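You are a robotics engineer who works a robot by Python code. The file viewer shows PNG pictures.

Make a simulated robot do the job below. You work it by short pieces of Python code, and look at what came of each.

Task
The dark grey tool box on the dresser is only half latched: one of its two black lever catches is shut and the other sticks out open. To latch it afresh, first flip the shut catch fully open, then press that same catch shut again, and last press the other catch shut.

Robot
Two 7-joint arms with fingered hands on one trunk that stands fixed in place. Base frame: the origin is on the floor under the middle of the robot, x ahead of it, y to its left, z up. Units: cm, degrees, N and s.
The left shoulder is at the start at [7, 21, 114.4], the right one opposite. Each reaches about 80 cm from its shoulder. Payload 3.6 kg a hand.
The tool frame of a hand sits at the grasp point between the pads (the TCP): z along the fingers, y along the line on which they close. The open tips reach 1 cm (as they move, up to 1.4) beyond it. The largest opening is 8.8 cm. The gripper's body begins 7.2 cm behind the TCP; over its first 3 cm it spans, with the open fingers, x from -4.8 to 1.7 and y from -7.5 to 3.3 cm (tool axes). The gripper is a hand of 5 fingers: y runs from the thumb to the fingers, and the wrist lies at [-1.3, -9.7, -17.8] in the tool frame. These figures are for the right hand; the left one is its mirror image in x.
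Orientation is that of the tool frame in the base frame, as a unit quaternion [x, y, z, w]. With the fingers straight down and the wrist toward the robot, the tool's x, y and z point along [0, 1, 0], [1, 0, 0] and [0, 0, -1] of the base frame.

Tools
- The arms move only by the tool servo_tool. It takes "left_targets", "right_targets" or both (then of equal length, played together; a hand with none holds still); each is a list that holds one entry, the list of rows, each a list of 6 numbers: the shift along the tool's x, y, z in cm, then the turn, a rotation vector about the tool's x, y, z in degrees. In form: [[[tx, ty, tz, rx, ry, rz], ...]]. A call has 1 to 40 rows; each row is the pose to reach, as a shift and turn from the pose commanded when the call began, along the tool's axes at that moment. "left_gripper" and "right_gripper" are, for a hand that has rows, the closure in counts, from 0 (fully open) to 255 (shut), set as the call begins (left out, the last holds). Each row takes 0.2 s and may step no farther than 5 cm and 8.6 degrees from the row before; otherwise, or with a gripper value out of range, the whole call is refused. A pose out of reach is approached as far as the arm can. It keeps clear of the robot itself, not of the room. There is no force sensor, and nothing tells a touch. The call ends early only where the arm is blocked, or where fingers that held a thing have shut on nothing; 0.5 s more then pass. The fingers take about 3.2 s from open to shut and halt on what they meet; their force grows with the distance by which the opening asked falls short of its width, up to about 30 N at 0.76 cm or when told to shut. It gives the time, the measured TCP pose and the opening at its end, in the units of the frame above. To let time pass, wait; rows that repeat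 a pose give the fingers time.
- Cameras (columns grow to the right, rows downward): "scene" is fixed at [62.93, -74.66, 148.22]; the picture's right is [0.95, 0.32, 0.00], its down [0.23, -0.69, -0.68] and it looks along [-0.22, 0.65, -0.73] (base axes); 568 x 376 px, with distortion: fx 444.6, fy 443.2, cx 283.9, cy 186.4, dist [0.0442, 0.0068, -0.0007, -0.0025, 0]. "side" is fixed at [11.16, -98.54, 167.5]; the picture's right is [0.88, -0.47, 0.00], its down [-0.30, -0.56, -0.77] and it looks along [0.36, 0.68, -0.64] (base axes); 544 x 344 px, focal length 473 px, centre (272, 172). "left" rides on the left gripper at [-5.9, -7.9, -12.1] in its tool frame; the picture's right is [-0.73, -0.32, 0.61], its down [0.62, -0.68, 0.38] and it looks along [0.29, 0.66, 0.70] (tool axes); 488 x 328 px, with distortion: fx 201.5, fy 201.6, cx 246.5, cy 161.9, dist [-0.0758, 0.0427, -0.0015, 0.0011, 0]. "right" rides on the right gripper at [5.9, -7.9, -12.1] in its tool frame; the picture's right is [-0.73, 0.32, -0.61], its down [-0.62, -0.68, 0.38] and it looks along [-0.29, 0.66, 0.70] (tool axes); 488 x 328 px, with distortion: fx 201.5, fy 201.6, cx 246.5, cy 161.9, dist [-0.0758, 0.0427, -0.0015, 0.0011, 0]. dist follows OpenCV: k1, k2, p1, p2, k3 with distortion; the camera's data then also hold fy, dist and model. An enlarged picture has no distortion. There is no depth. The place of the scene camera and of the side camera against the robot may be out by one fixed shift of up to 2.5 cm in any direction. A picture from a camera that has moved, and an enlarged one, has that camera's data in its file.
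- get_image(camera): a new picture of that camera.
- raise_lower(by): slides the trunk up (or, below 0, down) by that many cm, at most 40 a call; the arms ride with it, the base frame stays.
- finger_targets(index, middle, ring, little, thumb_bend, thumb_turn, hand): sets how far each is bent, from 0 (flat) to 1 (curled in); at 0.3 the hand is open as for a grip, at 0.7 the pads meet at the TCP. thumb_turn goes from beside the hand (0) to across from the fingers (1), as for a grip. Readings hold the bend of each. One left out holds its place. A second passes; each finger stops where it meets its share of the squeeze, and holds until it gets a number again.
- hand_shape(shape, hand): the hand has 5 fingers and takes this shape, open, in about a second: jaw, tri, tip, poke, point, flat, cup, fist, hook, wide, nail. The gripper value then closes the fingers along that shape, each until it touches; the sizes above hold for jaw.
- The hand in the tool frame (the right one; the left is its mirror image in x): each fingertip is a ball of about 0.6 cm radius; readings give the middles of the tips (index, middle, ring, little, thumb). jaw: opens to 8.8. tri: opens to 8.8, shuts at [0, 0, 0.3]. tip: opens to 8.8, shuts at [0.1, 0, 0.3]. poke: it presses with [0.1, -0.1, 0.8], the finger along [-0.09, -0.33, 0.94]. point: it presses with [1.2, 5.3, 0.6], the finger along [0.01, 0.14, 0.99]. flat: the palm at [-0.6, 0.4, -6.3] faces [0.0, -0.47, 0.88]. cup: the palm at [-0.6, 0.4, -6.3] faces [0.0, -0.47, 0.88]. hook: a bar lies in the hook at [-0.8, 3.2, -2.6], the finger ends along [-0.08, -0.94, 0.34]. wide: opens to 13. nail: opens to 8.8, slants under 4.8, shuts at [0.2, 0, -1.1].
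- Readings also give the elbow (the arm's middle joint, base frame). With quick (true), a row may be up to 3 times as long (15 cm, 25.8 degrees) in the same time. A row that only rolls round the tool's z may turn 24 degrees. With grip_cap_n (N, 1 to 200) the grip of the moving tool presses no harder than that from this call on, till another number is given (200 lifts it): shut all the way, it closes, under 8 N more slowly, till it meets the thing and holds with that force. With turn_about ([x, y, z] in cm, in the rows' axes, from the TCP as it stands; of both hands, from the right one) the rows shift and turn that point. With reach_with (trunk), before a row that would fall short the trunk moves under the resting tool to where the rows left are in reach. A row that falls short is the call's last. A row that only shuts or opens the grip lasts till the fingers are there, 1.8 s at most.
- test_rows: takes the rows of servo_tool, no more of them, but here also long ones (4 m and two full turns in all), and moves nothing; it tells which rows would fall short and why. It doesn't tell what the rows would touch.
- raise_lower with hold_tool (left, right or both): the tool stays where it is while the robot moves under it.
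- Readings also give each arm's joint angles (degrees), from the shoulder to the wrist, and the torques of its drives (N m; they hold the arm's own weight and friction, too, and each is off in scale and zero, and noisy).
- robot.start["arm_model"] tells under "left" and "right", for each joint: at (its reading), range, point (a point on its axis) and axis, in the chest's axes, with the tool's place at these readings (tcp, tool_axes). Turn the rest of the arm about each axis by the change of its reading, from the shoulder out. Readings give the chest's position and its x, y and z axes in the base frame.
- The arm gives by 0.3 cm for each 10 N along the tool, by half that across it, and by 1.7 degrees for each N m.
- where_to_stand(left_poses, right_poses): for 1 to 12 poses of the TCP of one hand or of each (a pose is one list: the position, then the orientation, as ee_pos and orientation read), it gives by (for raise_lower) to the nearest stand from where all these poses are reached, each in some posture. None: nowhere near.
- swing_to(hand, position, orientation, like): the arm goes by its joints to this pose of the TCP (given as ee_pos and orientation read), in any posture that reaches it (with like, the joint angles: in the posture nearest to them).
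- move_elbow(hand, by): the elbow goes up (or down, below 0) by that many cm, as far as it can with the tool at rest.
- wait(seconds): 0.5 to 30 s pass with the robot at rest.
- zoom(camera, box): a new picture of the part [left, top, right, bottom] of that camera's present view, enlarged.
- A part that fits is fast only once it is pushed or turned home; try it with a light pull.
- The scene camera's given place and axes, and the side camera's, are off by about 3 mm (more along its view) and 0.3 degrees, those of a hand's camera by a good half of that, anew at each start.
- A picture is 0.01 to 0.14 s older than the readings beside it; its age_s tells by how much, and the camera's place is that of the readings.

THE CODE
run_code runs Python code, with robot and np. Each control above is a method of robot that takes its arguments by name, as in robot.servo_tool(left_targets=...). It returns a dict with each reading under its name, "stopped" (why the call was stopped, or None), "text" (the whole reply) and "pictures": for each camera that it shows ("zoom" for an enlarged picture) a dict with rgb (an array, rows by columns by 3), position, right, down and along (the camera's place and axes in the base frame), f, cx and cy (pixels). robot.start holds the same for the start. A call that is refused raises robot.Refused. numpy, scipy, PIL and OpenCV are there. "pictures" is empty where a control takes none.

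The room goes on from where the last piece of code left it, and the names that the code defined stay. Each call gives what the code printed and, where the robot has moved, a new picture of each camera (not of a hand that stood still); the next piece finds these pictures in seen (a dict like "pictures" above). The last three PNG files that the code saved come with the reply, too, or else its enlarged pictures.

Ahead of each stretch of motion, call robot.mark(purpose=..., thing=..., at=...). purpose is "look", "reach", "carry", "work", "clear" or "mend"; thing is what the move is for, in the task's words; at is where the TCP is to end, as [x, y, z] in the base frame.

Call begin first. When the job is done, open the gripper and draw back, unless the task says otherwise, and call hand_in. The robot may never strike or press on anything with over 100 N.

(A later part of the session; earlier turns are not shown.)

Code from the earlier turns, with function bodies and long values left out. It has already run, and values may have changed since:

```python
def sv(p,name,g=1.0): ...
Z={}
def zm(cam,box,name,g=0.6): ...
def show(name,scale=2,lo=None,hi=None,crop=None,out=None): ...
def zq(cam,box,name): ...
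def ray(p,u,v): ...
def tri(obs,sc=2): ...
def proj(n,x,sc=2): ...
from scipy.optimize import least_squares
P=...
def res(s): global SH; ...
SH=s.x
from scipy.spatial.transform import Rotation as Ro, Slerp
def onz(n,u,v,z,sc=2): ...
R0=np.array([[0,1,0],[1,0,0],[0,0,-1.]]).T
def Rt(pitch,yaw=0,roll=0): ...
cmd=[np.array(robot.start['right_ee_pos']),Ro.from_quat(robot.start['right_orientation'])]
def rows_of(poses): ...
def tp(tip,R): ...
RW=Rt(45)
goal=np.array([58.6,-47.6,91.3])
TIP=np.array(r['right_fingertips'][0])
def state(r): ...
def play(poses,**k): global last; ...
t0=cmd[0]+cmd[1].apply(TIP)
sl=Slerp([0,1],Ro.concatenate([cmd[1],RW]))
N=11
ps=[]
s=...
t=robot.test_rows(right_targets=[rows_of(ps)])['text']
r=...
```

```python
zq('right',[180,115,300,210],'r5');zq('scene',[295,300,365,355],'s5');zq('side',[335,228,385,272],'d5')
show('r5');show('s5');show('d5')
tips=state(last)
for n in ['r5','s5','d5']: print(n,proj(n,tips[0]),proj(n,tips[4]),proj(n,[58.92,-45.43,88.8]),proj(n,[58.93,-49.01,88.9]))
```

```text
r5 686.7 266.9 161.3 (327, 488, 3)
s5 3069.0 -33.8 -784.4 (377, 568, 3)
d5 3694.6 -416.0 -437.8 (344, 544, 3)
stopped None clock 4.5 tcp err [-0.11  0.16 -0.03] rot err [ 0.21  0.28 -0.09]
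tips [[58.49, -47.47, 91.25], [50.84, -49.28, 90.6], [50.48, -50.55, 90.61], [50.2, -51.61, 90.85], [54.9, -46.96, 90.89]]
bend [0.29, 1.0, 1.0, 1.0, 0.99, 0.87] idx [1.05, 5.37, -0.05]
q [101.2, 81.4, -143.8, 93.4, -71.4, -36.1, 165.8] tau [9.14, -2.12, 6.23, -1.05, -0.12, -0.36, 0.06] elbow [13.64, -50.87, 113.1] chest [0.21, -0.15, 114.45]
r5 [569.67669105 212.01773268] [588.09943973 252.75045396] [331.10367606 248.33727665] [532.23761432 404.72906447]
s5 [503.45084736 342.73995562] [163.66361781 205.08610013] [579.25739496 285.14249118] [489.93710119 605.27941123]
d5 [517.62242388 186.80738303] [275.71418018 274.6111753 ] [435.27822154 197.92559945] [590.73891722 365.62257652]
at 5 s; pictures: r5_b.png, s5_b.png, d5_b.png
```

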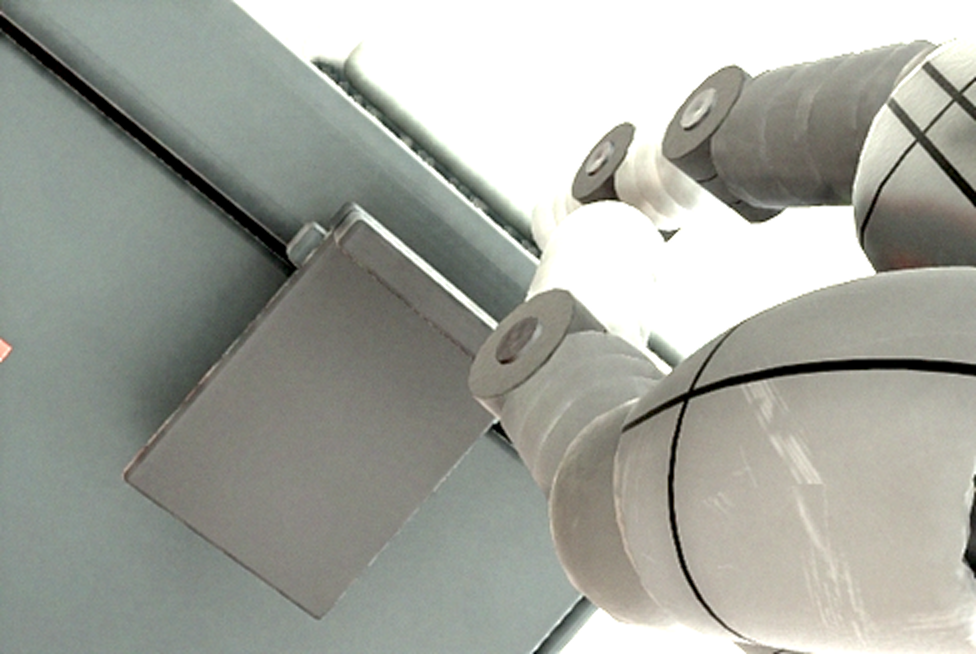

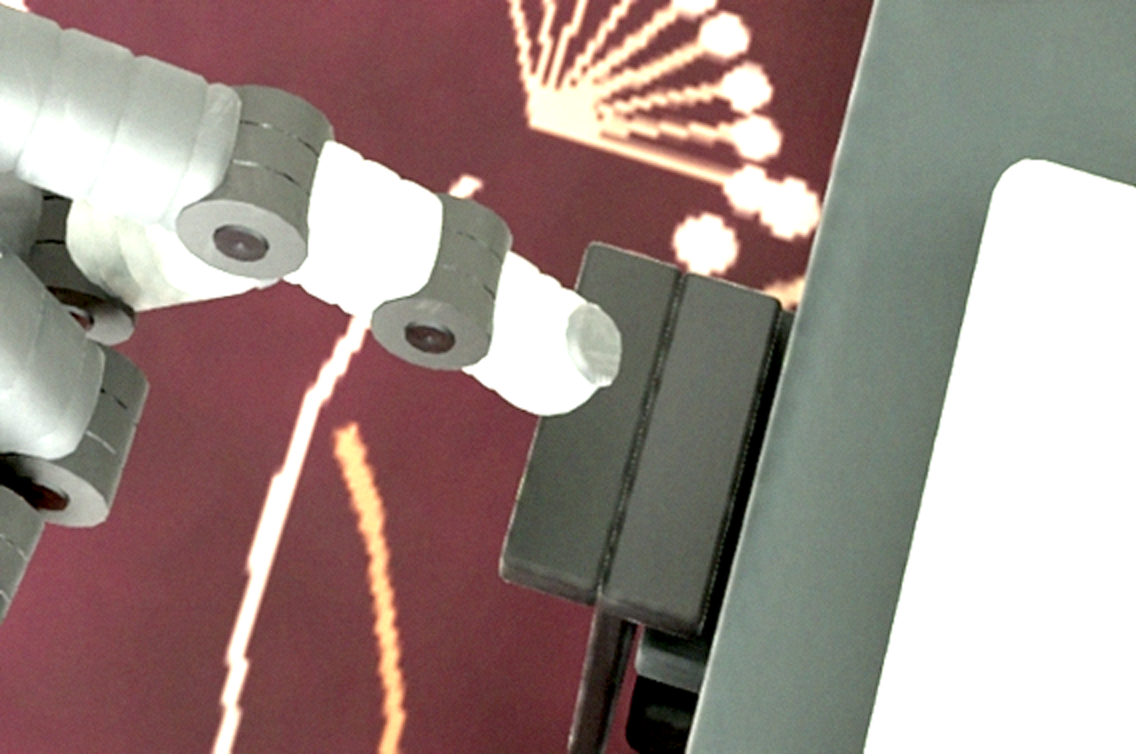

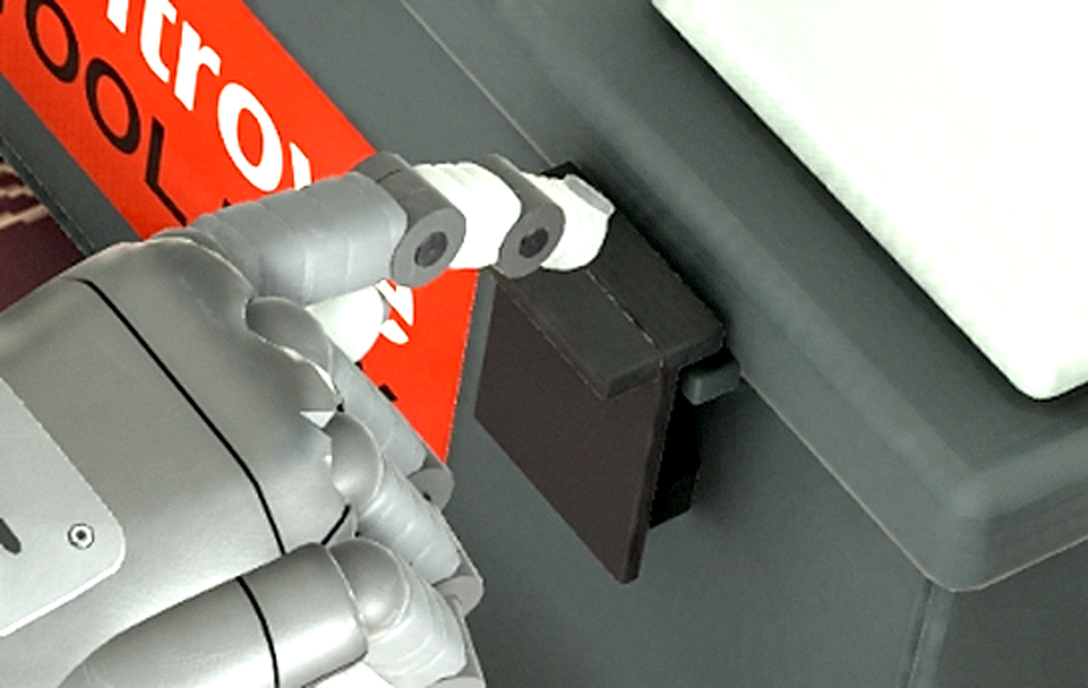

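```python
P['tabFarTop'].append(('r5',357,219)); P['plateBotFar'].append(('r5',125,479)); P['plateBotNear'].append(('r5',319,619))
P['hookFarInTop'].append(('r5',351,201))
P['tabFarBot']=[('r5',336,243),('r2',487,255),('d2',378,195)]
P['keepRFarFrontTop']=[('r5',308,224),('r2',497,207)]
K=[(tips[0].copy(),[('s5',553,352),('d5',566,226),('r5',574,218)])]
cams='sdlr'
CAL=np.zeros(27)
def pj(n,x,c=None,sc=2):
    if c is None: c=CAL
    p=Z[n];i=cams.index(n[0])
    Rm=np.array([p['right'],p['down'],p['along']])
    o=np.array(p['position'])+(c[24:27] if i<2 else 0)
    d=Rm@(np.array(x)-o)
    d=d+c[6*i+3:6*i+6]; d=d+np.cross(np.radians(c[6*i:6*i+3]),d)
    return np.array([(d[0]/d[2]*p['f']+p['cx']+.5)*sc-.5,(d[1]/d[2]*p['f']+p['cy']+.5)*sc-.5]),d[2]/p['f']/sc
names=[k for k in P if k!='leafTip2']
def resid(v):
    c=v[:27];X=v[27:].reshape(-1,3);r=[]
    for k,x in zip(names,X):
        for n,u,w in P[k]:
            q,s=pj(n,x,c); r+=list((q-[u,w])*s/0.06)
    for x,o in K:
        for n,u,w in o:
            q,s=pj(n,x,c); r+=list((q-[u,w])*s/0.08)
    sig=[.3]*3+[.3,.3,.6]+[.3]*3+[.3,.3,.6]+([.2]*3+[.2,.2,.3])*2+[1.5]*3
    return np.array(r+list(c/np.array(sig)))
v0=np.concatenate([np.zeros(24),SH]+[tri(P[k])[0] for k in names])
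s=least_squares(resid,v0,loss='soft_l1');CAL=s.x[:27];X=dict(zip(names,s.x[27:].reshape(-1,3)))
print(CAL.round(2),np.sqrt(np.mean(s.fun**2)))
for k in names: print(k,X[k].round(2))
def tr(obs,sc=2):
    f=lambda x:np.concatenate([(pj(n,x,sc=sc)[0]-[u,w])*pj(n,x,sc=sc)[1] for n,u,w in obs])
    s=least_squares(f,tri(obs,sc)[0]);return s.x.round(2),s.fun.round(2)
print(tr(K[0][1]))
print('DIP',tr([('s5',428,338),('d5',535,243)]),'PIP',tr([('s5',240,243),('d5',431,247)]))
```

```text
[ 0.04 -0.08 -0.09  0.04 -0.1   0.29 -0.18  0.04  0.04  0.1   0.06 -0.25
  0.14 -0.11 -0.08 -0.11 -0.09  0.55 -0.21  0.02  0.06  0.04  0.03 -0.01
 -1.67 -0.18 -0.33] 0.3606937487058387
labelTL [ 61.16 -23.1   84.61]
hookNear [ 55.86 -20.88  84.64]
hookFar [ 55.83 -17.36  84.66]
plateRearNear [ 60.75 -20.87  84.8 ]
keeperNear [ 59.96 -21.07  88.85]
bossNear [ 60.01 -20.24  85.6 ]
labelBR [ 61.18 -43.06  77.63]
tabFarTop [ 58.44 -45.27  89.35]
tabNearTop [ 58.48 -48.81  89.36]
hookFarInTop [ 60.45 -45.31  89.42]
hookNearInTop [ 60.47 -48.82  89.47]
plateBotFar [ 59.49 -45.33  84.54]
plateBotNear [ 59.53 -48.81  84.51]
tabOpenNearBot [ 56.17 -20.86  82.69]
leafTip [ 55.97 -20.39  75.76]
lidplateFR [ 62.26 -21.9   91.53]
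boxBotL [ 61.18 -13.39  75.75]
tabFarBot [ 58.49 -45.3   88.96]
keepRFarFrontTop [ 59.73 -45.01  88.82]
(array([ 58.5 , -47.47,  91.26]), array([-0.  ,  0.03, -0.02, -0.03,  0.  ,  0.01]))
DIP (array([ 57.36, -48.14,  92.15]), array([-0.  ,  0.02, -0.01, -0.02])) PIP (array([ 55.46, -48.24,  93.15]), array([-0.,  0., -0., -0.]))
at 5 s; pictures: none, as the robot has not moved
```

```python
TIP=np.array([1.05,5.37,-0.05])
OFF=np.array([0.1,-0.13,0.04])  # commanded minus measured
YR=-47.1
def tips_path(pts,R=None): return [tp(np.array(p)+OFF,RW if R is None else R) for p in pts]
ps=tips_path([(59.0,YR-0.15,90.8),(59.2,YR,90.2),(59.2,YR,89.9),(59.2,YR,89.7)])
robot.mark(purpose='reach',thing='the shut catch',at=[float(x) for x in ps[-1][0]])
r=play(ps)
def look(k):
    zq('right',[180,115,300,210],'r'+k);zq('scene',[290,295,370,365],'s'+k);zq('side',[330,228,385,280],'d'+k)
    for c in 'rsd': show(c+k)
look('6')
```

```text
stopped None clock 5.9 tcp err [ 0.02 -0.04 -0.07] rot err [-0.11  0.03  0.04]
tips [[59.41, -47.07, 89.77], [51.67, -49.09, 89.0], [51.32, -50.36, 89.01], [51.04, -51.42, 89.26], [55.73, -46.76, 89.29]]
bend [0.27, 1.0, 1.0, 1.0, 0.99, 0.87] idx [1.24, 5.51, -0.06]
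q [90.6, 78.3, -135.8, 90.0, -71.4, -38.8, 166.8] tau [8.62, -0.12, 5.22, -1.04, -0.25, -0.06, 0.07] elbow [15.16, -50.56, 112.73] chest [0.36, -0.23, 114.5]
r6 686.7 266.9 161.3 (327, 488, 3)
s6 2412.4 34.1 -589.4 (377, 568, 3)
d6 3126.2 -293.6 -370.5 (344, 544, 3)
at 6 s; pictures: scene, right, side, r6_b.png, s6_b.png, d6_b.png
```

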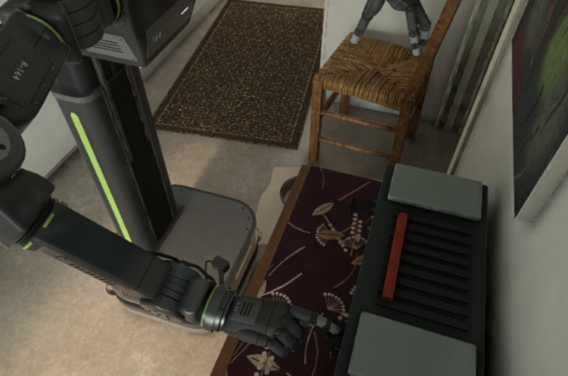

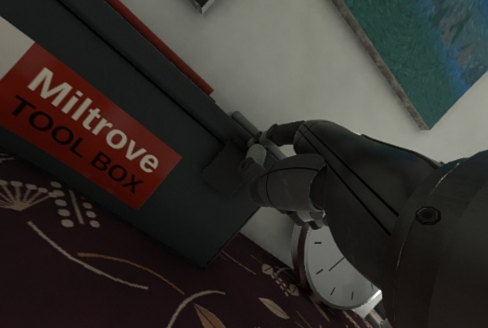

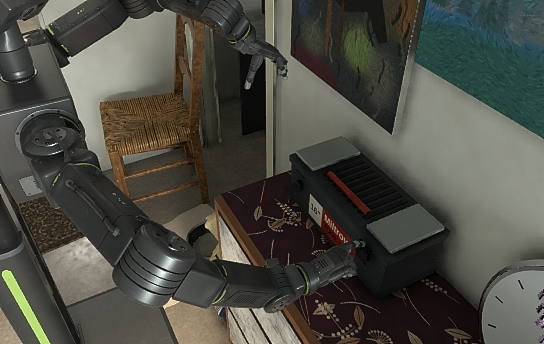

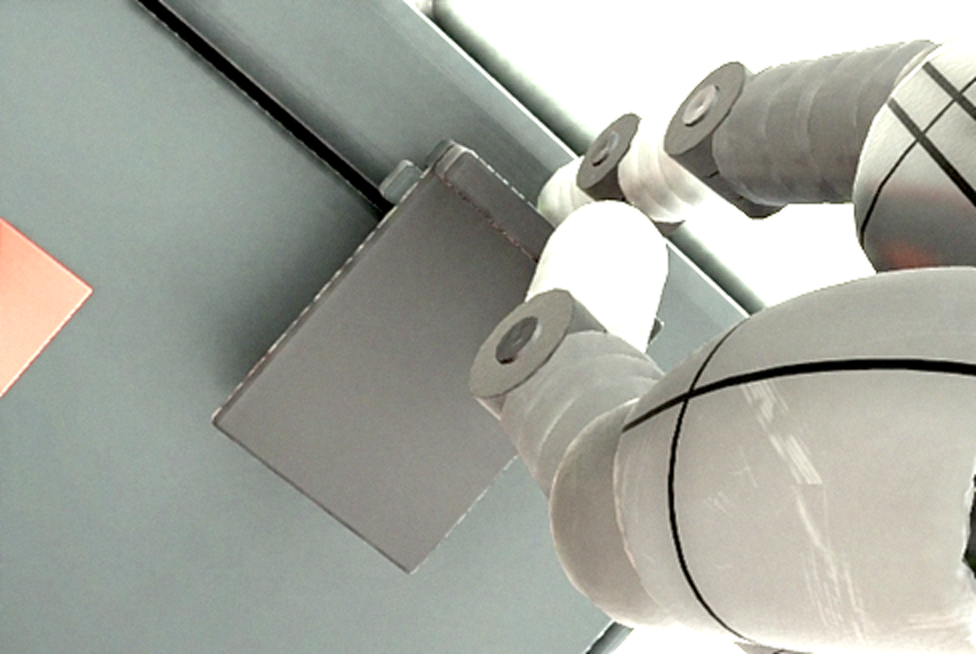

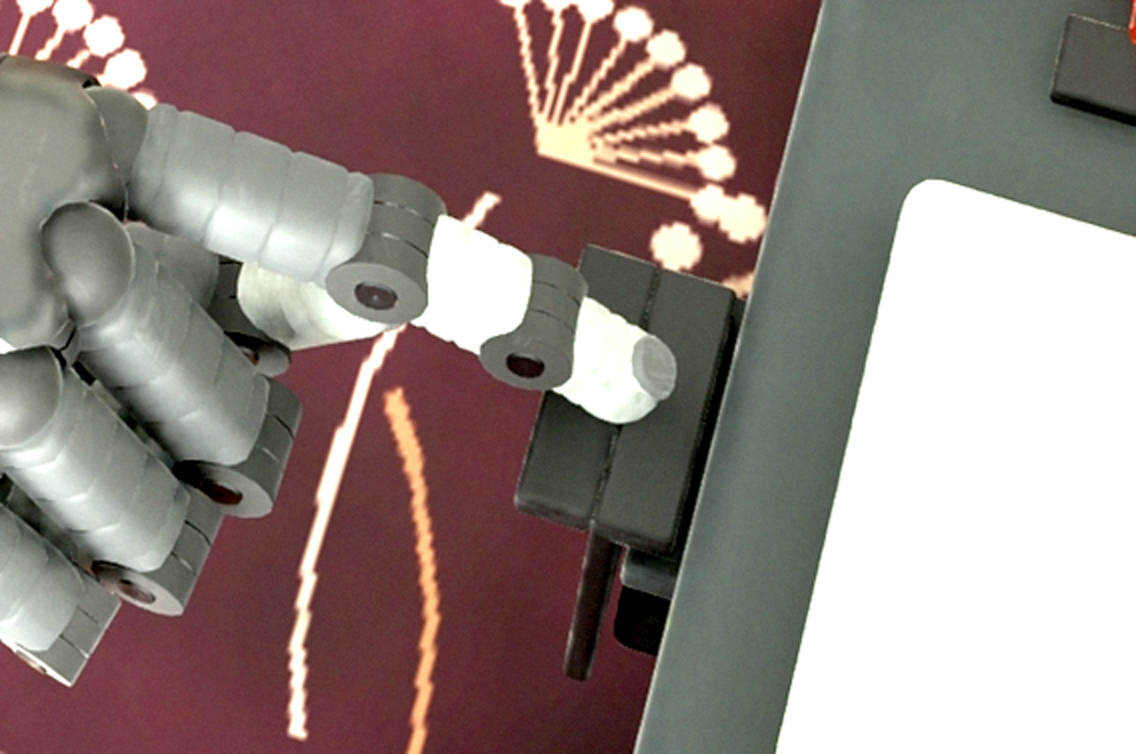

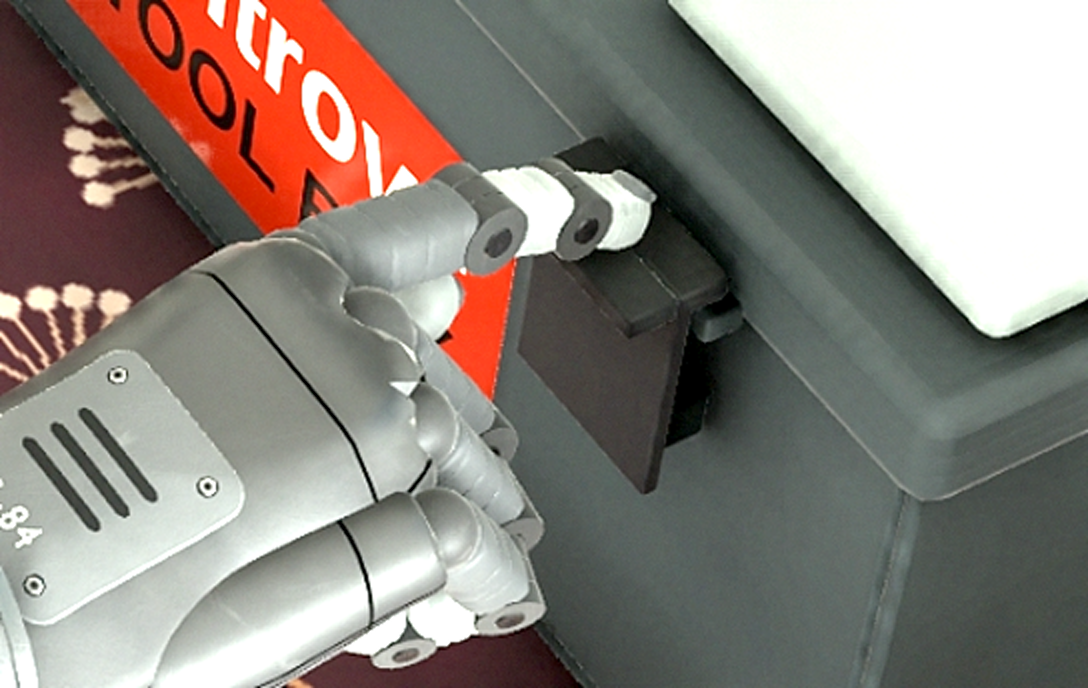

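```python
for k,o in dict(tabFarTop=(467,151),plateBotFar=(213,422),plateBotNear=(412,573),tabFarBot=(440,178)).items(): print(k,pj('r6',X[k])[0].round(),o)
HG=np.array([60.0,85.0])
def pol(r,a,y,H=None):
    H=HG if H is None else H
    return (H[0]-r*np.sin(np.radians(a)),y,H[1]+r*np.cos(np.radians(a)))
# now: r=4.77, a=9.7
pts=[pol(4.5,12,YR),pol(4.35,16,YR),pol(4.3,21,YR),pol(4.3,27,YR),pol(4.3,34,YR),pol(4.3,41,YR),pol(4.3,48,YR)]
ps=tips_path(pts)
print(np.round(pts,2))
t=robot.test_rows(right_targets=[rows_of(ps)])['text'];print(t)
robot.mark(purpose='work',thing='the shut catch',at=[float(x) for x in ps[-1][0]])
if t.startswith('every'): r=play(ps)
look('7')
```

```text
tabFarTop [464. 150.] (467, 151)
plateBotFar [218. 418.] (213, 422)
plateBotNear [413. 570.] (412, 573)
tabFarBot [445. 174.] (440, 178)
[[ 59.06 -47.1   89.4 ]
 [ 58.8  -47.1   89.18]
 [ 58.46 -47.1   89.01]
 [ 58.05 -47.1   88.83]
 [ 57.6  -47.1   88.56]
 [ 57.18 -47.1   88.25]
 [ 56.8  -47.1   87.88]]
every row is in reach
right fingertips at the last pose, as now bent (base frame): [[56.8, -47.0, 88.2], [49.1, -48.9, 87.3], [48.7, -50.2, 87.4], [48.5, -51.2, 87.6], [53.2, -46.7, 87.7]]
stopped None clock 7.9 tcp err [-0.26 -0.06  0.31] rot err [-0.09 -0.77  0.22]
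tips [[56.51, -47.2, 87.89], [48.95, -49.12, 87.49], [48.6, -50.39, 87.5], [48.32, -51.45, 87.74], [53.0, -46.78, 87.84]]
bend [0.32, 1.0, 1.0, 1.0, 0.99, 0.87] idx [1.12, 5.04, 0.16]
q [78.2, 81.4, -125.6, 91.8, -75.0, -41.3, 166.6] tau [8.15, 0.77, 4.94, -1.19, 0.08, 0.3, -0.01] elbow [13.39, -50.91, 111.63] chest [0.08, -0.14, 114.55]
r7 686.7 266.9 161.3 (327, 488, 3)
s7 2412.4 34.1 -589.4 (377, 568, 3)
d7 3126.2 -293.6 -370.5 (344, 544, 3)
at 8 s; pictures: scene, right, side, r7_b.png, s7_b.png, d7_b.png
```

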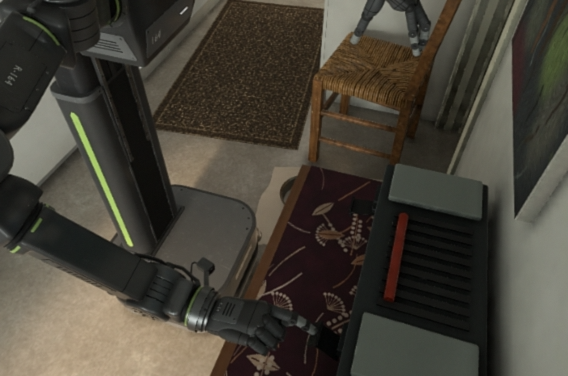

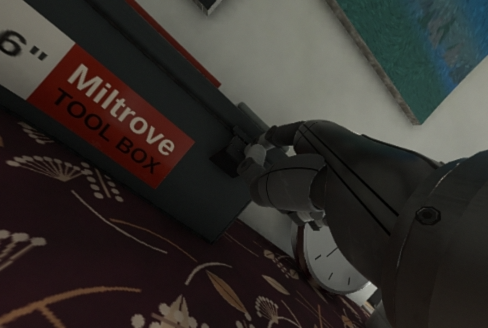

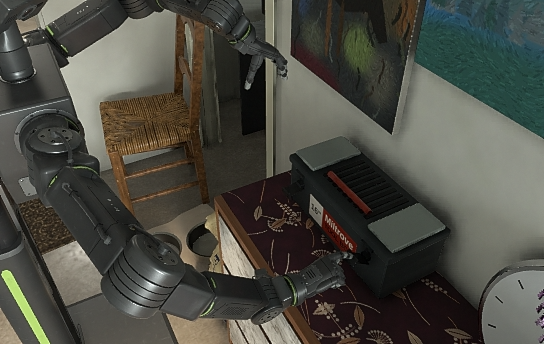

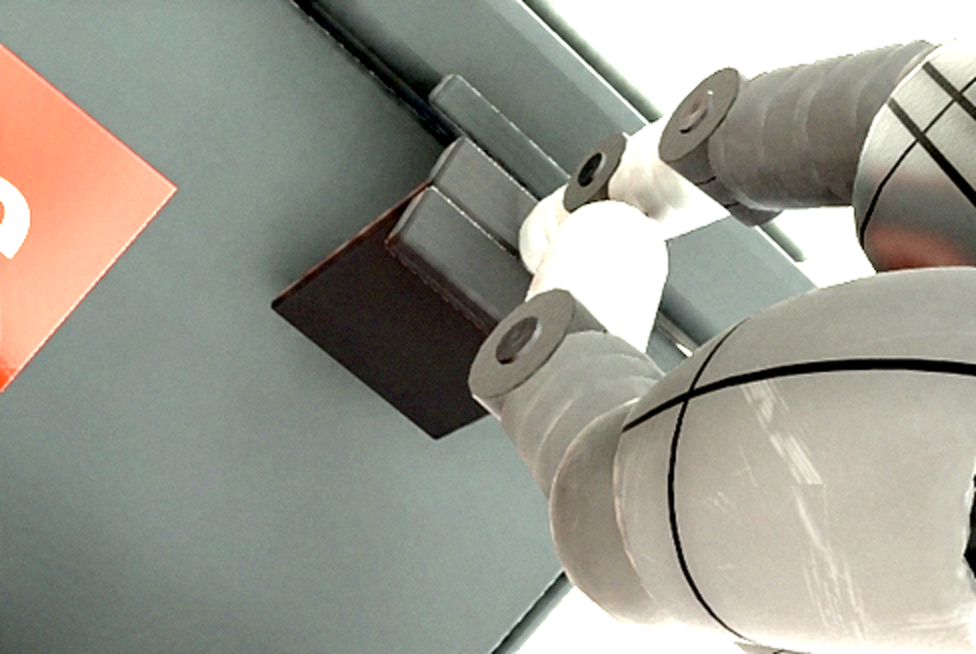

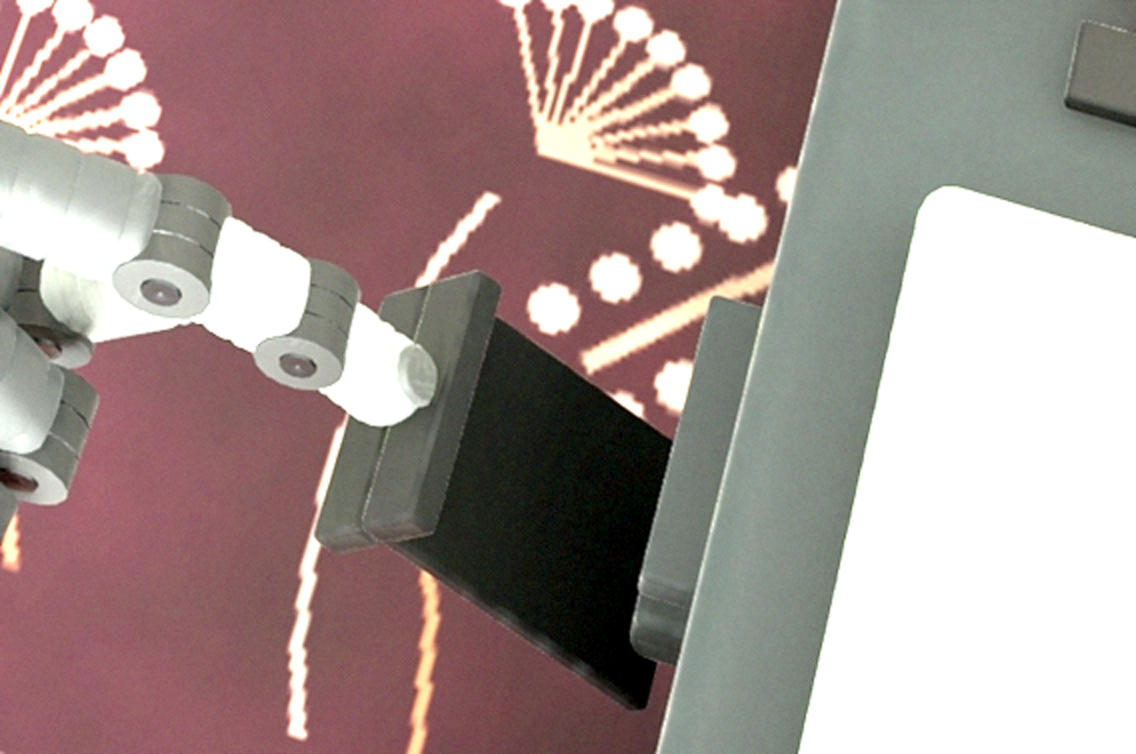

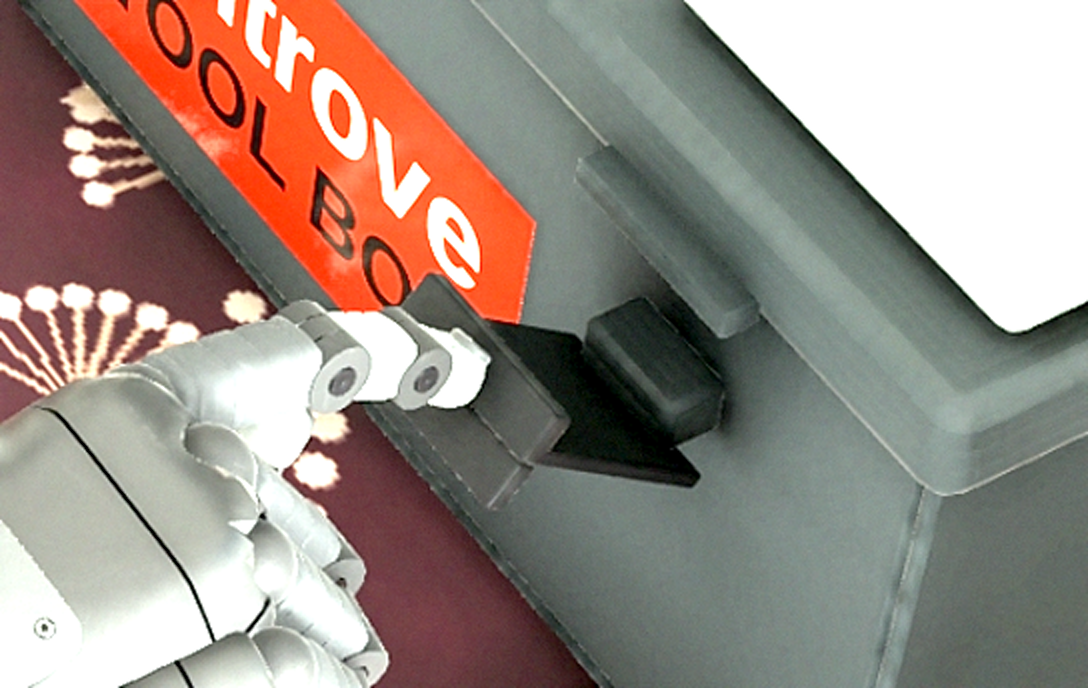

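```python
print('hookFarInTop',tr([('r7',461,136),('s7',479,270),('d7',432,272)]))
print('hookNearInTop',tr([('s7',417,522),('d7',560,418)]))
print('tabFarTop',tr([('r7',397,240),('s7',384,297)]))
print('tabNearTop',tr([('s7',316,541),('d7',490,506)]))
print('plateBotNear outer',tr([('r7',436,439),('s7',635,710),('d7',692,487)]))
print('keeperFar',tr([('r7',451,75),('s7',712,296),('d7',578,160)]))
print('label TR',tr([('r7',177,188),('d7',534,221)]))
print('tip',tr([('s7',387,374),('d7',452,370),('r7',562,240)]))
```

```text
hookFarInTop (array([ 57.15, -45.37,  87.99]), array([ 0.01,  0.05,  0.  ,  0.04, -0.04, -0.08]))
hookNearInTop (array([ 57.28, -48.85,  87.78]), array([-0.  ,  0.02, -0.02, -0.02]))
tabFarTop (array([ 55.91, -45.37,  86.44]), array([-0.  , -0.01, -0.01,  0.01]))
tabNearTop (array([ 56.  , -48.93,  86.4 ]), array([-0.  ,  0.04, -0.03, -0.03]))
plateBotNear outer (array([ 60.48, -48.86,  84.19]), array([ 0.01, -0.  ,  0.01,  0.04, -0.04, -0.02]))
keeperFar (array([ 60.21, -45.11,  88.78]), array([ 0.03,  0.03,  0.03,  0.  , -0.04, -0.01]))
label TR (array([ 61.42, -43.1 ,  84.59]), array([-0.  , -0.01,  0.  ,  0.01]))
tip (array([ 56.35, -47.13,  87.82]), array([-0.04,  0.08, -0.03, -0.1 , -0.01,  0.02]))
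at 8 s; pictures: none, as the robot has not moved
```

```python
HG=np.array([60.4,85.0])
OFF=np.array([0.05,-0.05,0.0])
pts=[pol(5.05,46,YR),pol(4.8,39,YR),pol(4.2,38,YR),pol(4.0,45,YR),pol(4.0,55,YR),pol(4.05,66,YR),pol(4.1,77,YR),pol(4.15,87,YR),pol(4.15,94,YR),pol(4.15,97,YR)]
ps=tips_path(pts)
print(np.round(pts,2))
t=robot.test_rows(right_targets=[rows_of(ps)])['text'];print(t)
robot.mark(purpose='work',thing='the shut catch',at=[float(x) for x in ps[-1][0]])
if t.startswith('every'): r=play(ps)
def look(k):
    zq('right',[180,100,300,195],'r'+k);zq('scene',[285,300,365,370],'s'+k);zq('side',[325,235,380,287],'d'+k)
    for c in 'rsd': show(c+k)
look('8')
```

```text
[[ 56.77 -47.1   88.51]
 [ 57.38 -47.1   88.73]
 [ 57.81 -47.1   88.31]
 [ 57.57 -47.1   87.83]
 [ 57.12 -47.1   87.29]
 [ 56.7  -47.1   86.65]
 [ 56.41 -47.1   85.92]
 [ 56.26 -47.1   85.22]
 [ 56.26 -47.1   84.71]
 [ 56.28 -47.1   84.49]]
every row is in reach
right fingertips at the last pose, as now bent (base frame): [[55.9, -47.0, 84.2], [48.5, -48.9, 83.8], [48.1, -50.2, 84.0], [47.9, -51.2, 84.2], [52.6, -46.6, 84.3]]
stopped None clock 11.0 tcp err [-0.24 -0.01  0.14] rot err [-0.14 -0.51  0.12]
tips [[55.91, -47.01, 84.51], [48.41, -48.98, 83.92], [48.06, -50.25, 83.93], [47.78, -51.31, 84.17], [52.47, -46.65, 84.25]]
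bend [0.3, 1.0, 1.0, 1.0, 0.99, 0.87] idx [1.18, 5.16, -0.04]
q [67.9, 77.6, -120.3, 87.3, -76.0, -45.8, 168.8] tau [8.78, 2.39, 5.06, -1.25, -0.01, 0.13, 0.06] elbow [14.67, -50.32, 109.75] chest [0.27, -0.28, 114.48]
r8 686.7 266.9 213.4 (327, 488, 3)
s8 2415.3 61.0 -617.3 (377, 568, 3)
d8 3126.2 -260.5 -416.8 (344, 544, 3)
at 11 s; pictures: scene, right, side, r8_b.png, s8_b.png, d8_b.png
```

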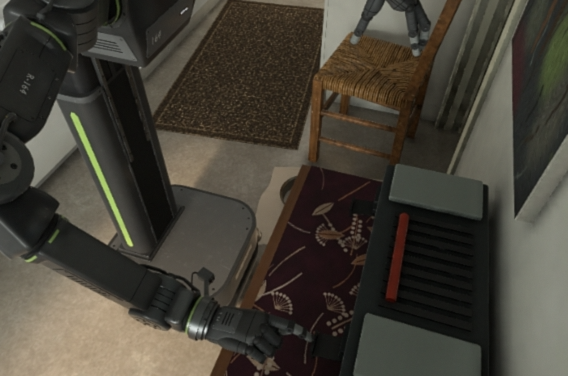

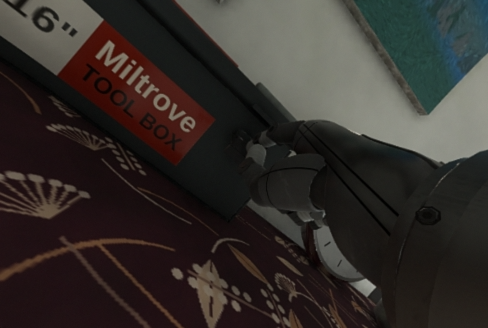

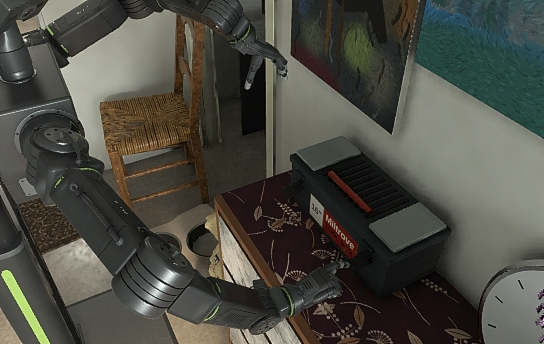

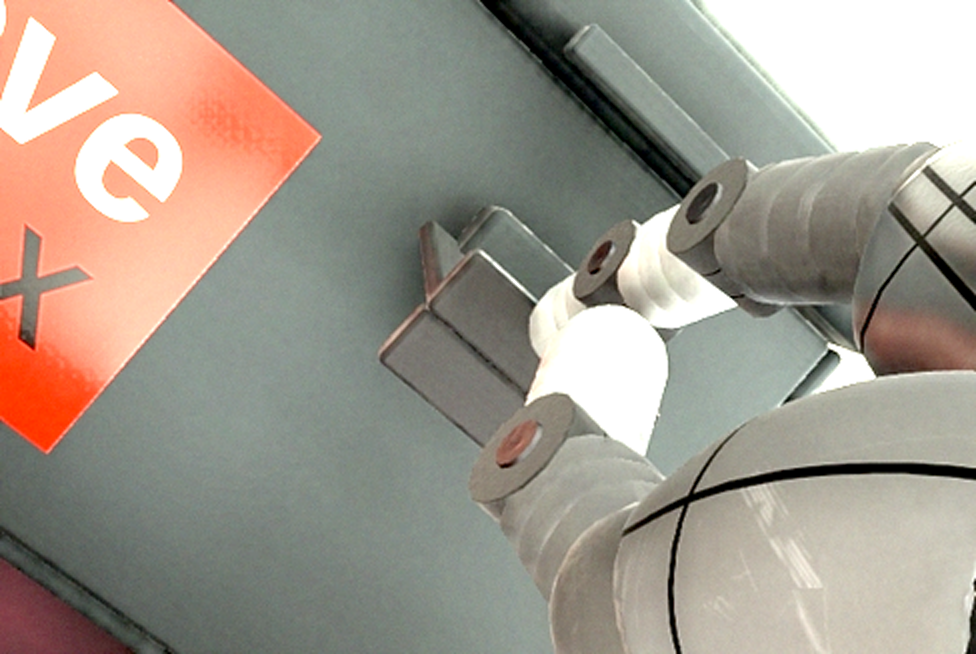

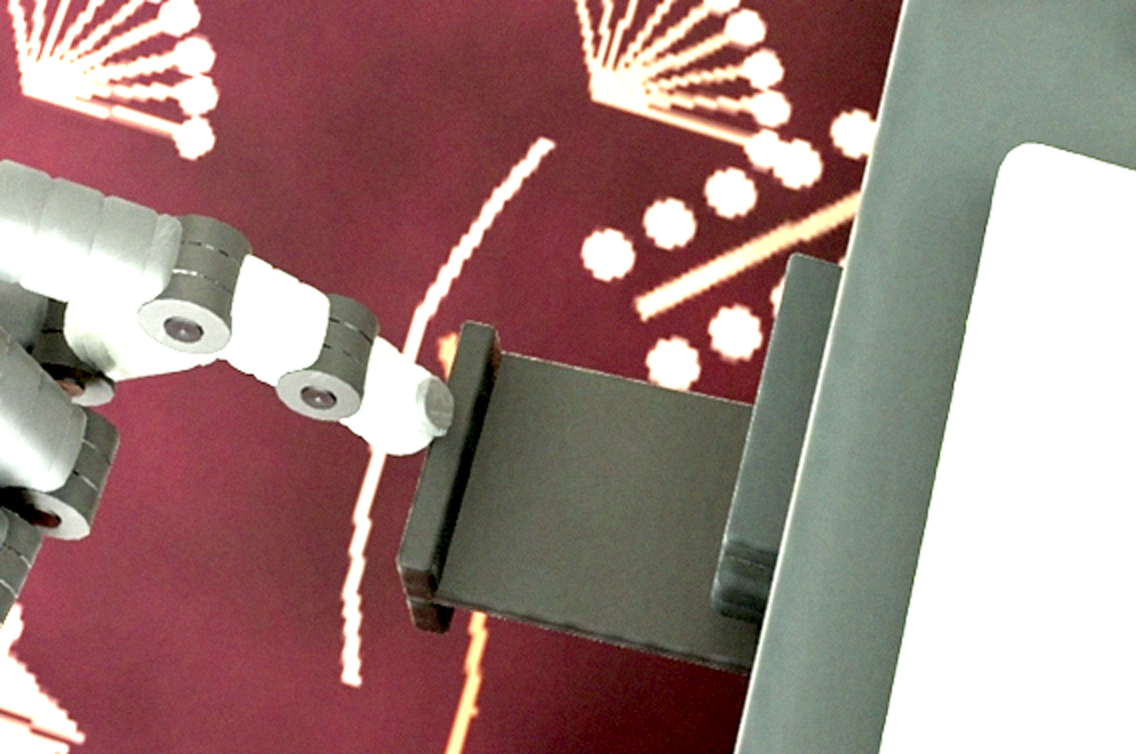

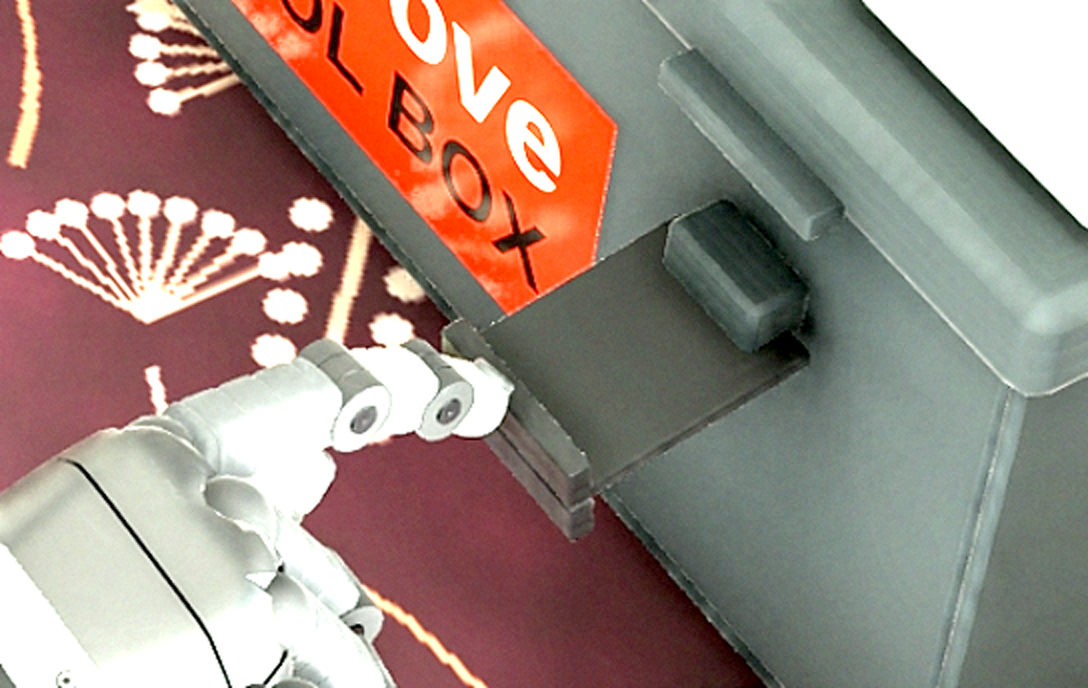

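```python
a=tr([('r8',479,249),('s8',464,322),('d8',443,329)]);print('hookFar',a)
b=tr([('s8',398,563),('d8',571,481)]);print('hookNear',b)
c=tr([('s8',414,627),('d8',574,542)]);print('tabNear',c)
print('keeperFar',tr([('r8',589,25),('s8',791,254),('d8',660,62)]))
print('label TR',tr([('r8',322,136),('d8',617,123)]))
print('plate rear far top',tr([('r8',433,220),('d8',681,214)]))
def ony(n,u,v,y):
    s=least_squares(lambda w:pj(n,[w[0],y,w[1]])[0]-[u,v],[58,85]);return s.x.round(2)
y=-48.85
for n,u,v in [('d8',808,356),('d8',590,484),('d8',571,481),('d8',574,542)]: print(n,ony(n,u,v,y))
y=-45.35
for n,u,v in [('r8',479,249),('r8',381,358),('r8',433,220)]: print(n,ony(n,u,v,y))
print('left catch');y=-20.86
for n,u,v in [('d3',610,361),('d3',386,477),('r3',619,327),('r3',430,452),('r3',413,437),('r3',408,509)]: print(n,ony(n,u,v,y))
```

```text
hookFar (array([ 56.44, -45.4 ,  84.55]), array([ 0.05,  0.09,  0.05, -0.04, -0.04, -0.04]))
hookNear (array([ 56.49, -49.01,  84.48]), array([-0.  ,  0.06, -0.04, -0.04]))
tabNear (array([ 56.8 , -49.03,  82.69]), array([-0.  ,  0.03, -0.02, -0.03]))
keeperFar (array([ 60.57, -45.07,  88.69]), array([ 0.05,  0.08,  0.06, -0.04, -0.06, -0.01]))
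label TR (array([ 61.82, -43.03,  84.51]), array([ 0.01,  0.03, -0.01, -0.03]))
plate rear far top (array([ 61.47, -45.32,  84.68]), array([ 0.01,  0.06, -0.02, -0.06]))
d8 [61.52 84.56]
d8 [57.13 83.78]
d8 [56.7  84.12]
d8 [57.01 82.33]
r8 [56.72 84.61]
r8 [56.91 82.59]
r8 [62.04 84.74]
left catch
d3 [60.76 84.78]
d3 [56.36 84.  ]
r3 [60.76 84.8 ]
r3 [56.42 83.95]
r3 [55.91 84.58]
r3 [56.18 82.68]
at 11 s; pictures: none, as the robot has not moved
```

```python
pts=[(56.15,YR,84.0),(56.22,YR,83.5),(56.28,YR,83.0),(56.15,YR,82.4),(56.05,YR,81.9),(56.1,YR,81.6)]
pit=[45,45,46,48,50.5,52]
ps=[tp(np.array(p)+OFF,Rt(a)) for p,a in zip(pts,pit)]
t=robot.test_rows(right_targets=[rows_of(ps)])['text'];print(t)
robot.mark(purpose='work',thing='the catch just opened',at=[float(x) for x in ps[-1][0]])
if t.startswith('every'): r=play(ps)
RW=Rt(52)
look('9')
```

```text
every row is in reach
right fingertips at the last pose, as now bent (base frame): [[55.9, -46.9, 81.6], [48.5, -48.9, 80.0], [48.0, -50.2, 80.1], [47.8, -51.2, 80.3], [52.5, -46.6, 80.9]]
stopped None clock 13.4 tcp err [-0.17  0.08  0.07] rot err [-0.18  0.36 -0.36]
tips [[55.89, -46.95, 81.48], [48.48, -48.85, 80.09], [48.12, -50.12, 80.07], [47.8, -51.18, 80.28], [52.49, -46.56, 80.85]]
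bend [0.29, 1.0, 1.0, 1.0, 0.99, 0.87] idx [1.18, 5.16, -0.04]
q [26.5, 70.4, -74.9, 76.5, -89.7, -47.9, 172.1] tau [8.34, 9.22, 5.41, 0.18, -0.05, -0.37, 0.03] elbow [13.46, -48.91, 103.42] chest [0.31, -0.27, 114.6]
r9 686.7 266.9 213.4 (327, 488, 3)
s9 2415.3 61.0 -617.3 (377, 568, 3)
d9 3126.2 -260.5 -416.8 (344, 544, 3)
at 13 s; pictures: scene, right, side, r9_b.png, s9_b.png, d9_b.png
```

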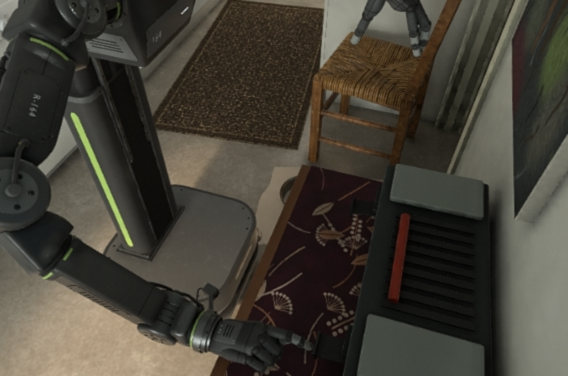

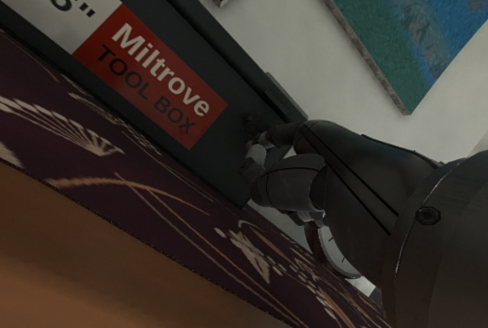

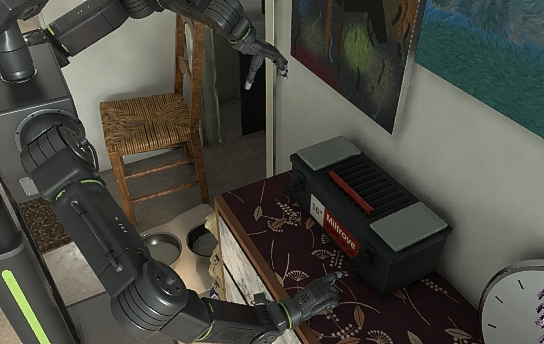

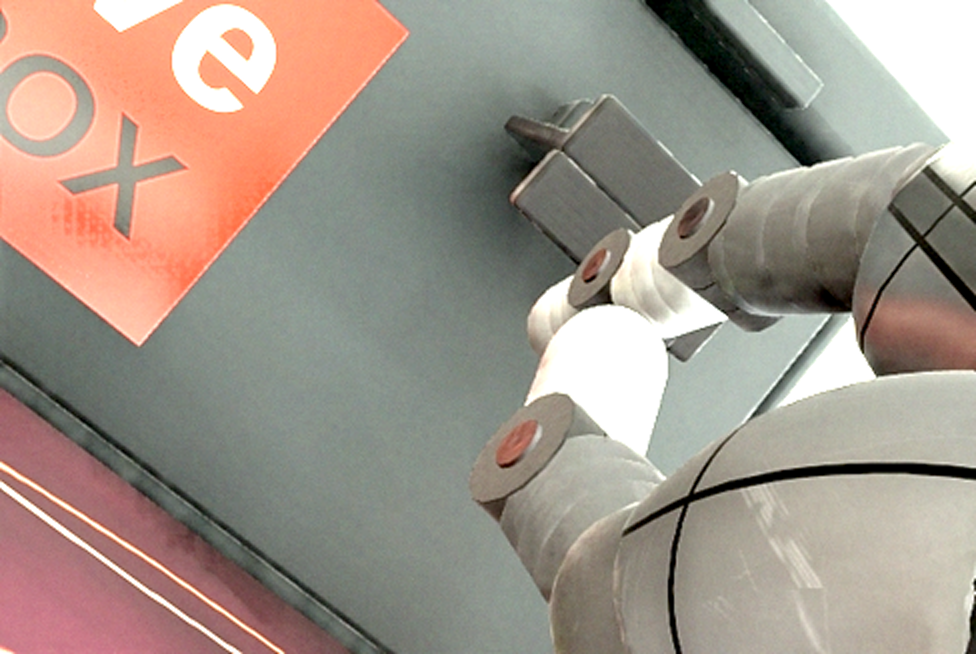

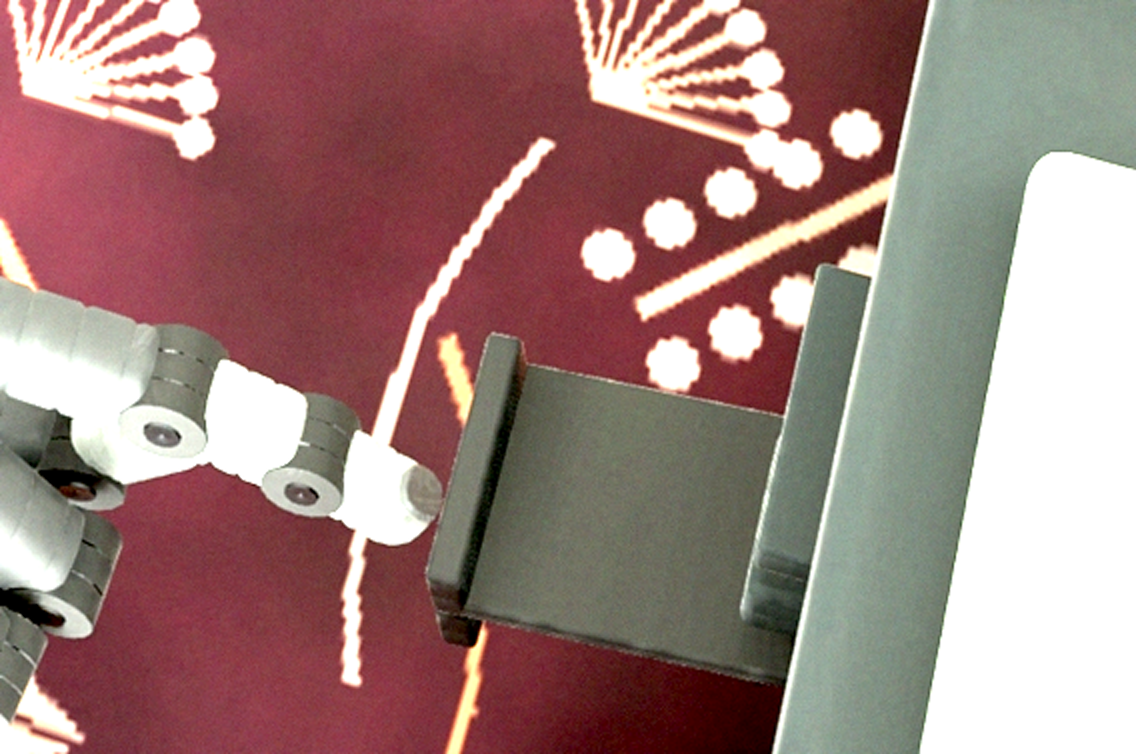

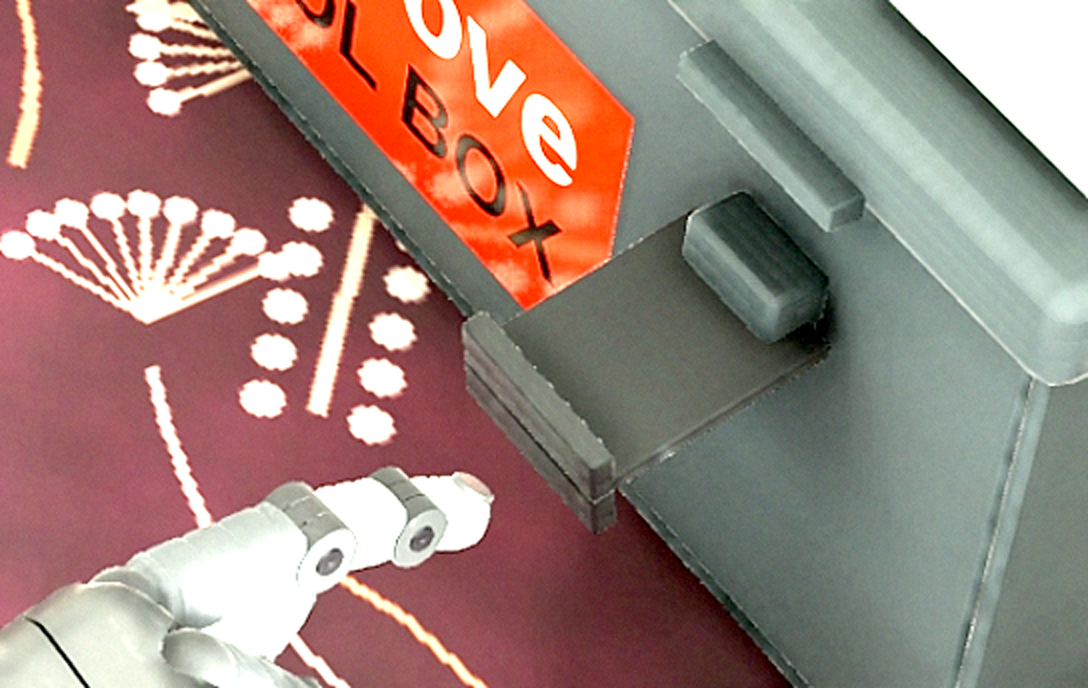

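```python
a=tr([('r9',609,94),('s9',492,334),('d9',464,321)]);print('hookFar',a)
b=tr([('s9',426,577),('d9',592,472)]);print('hookNear',b)
c=tr([('s9',443,640),('d9',595,533),('r9',684,362)]);print('tabNear',c)
print('tabFar',tr([('r9',517,203),('d9',467,389)]))
print('label TR',tr([('r9',410,34),('d9',635,117)]))
print('tip',tr([('s9',390,496),('d9',457,514),('r9',568,319)]))
print('DIP',tr([('s9',300,493),('d9',420,539)]),'PIP',tr([('s9',161,433),('d9',330,562)]))
print(Z['r9']['position'])
zq('side',[230,180,480,344],'dw');show('dw',hi=200)
zq('scene',[400,150,568,376],'sw');show('sw',hi=150)
```

```text
hookFar (array([ 56.81, -45.56,  84.64]), array([-0.02, -0.03, -0.02,  0.02,  0.01,  0.01]))
hookNear (array([ 56.89, -49.06,  84.51]), array([-0.  ,  0.03, -0.02, -0.03]))
tabNear (array([ 57.21, -49.07,  82.68]), array([-0.01,  0.03, -0.01,  0.  , -0.01, -0.03]))
tabFar (array([ 57.08, -45.61,  82.7 ]), array([-0.01, -0.05,  0.02,  0.04]))
label TR (array([ 62.08, -43.25,  84.64]), array([-0.01, -0.05,  0.02,  0.04]))
tip (array([ 55.92, -47.  ,  81.74]), array([ 0.01,  0.06, -0.06, -0.06,  0.02,  0.03]))
DIP (array([ 54.75, -47.57,  82.36]), array([-0.  ,  0.02, -0.01, -0.01])) PIP (array([ 52.75, -47.71,  83.13]), array([-0.  ,  0.03, -0.02, -0.03]))
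[ 38.35 -42.22  78.73]
dw 991.2 97.9 -16.8 (344, 544, 3)
sw 744.4 86.9 60.8 (377, 568, 3)
at 13 s; pictures: dw_b.png, sw_b.png
```

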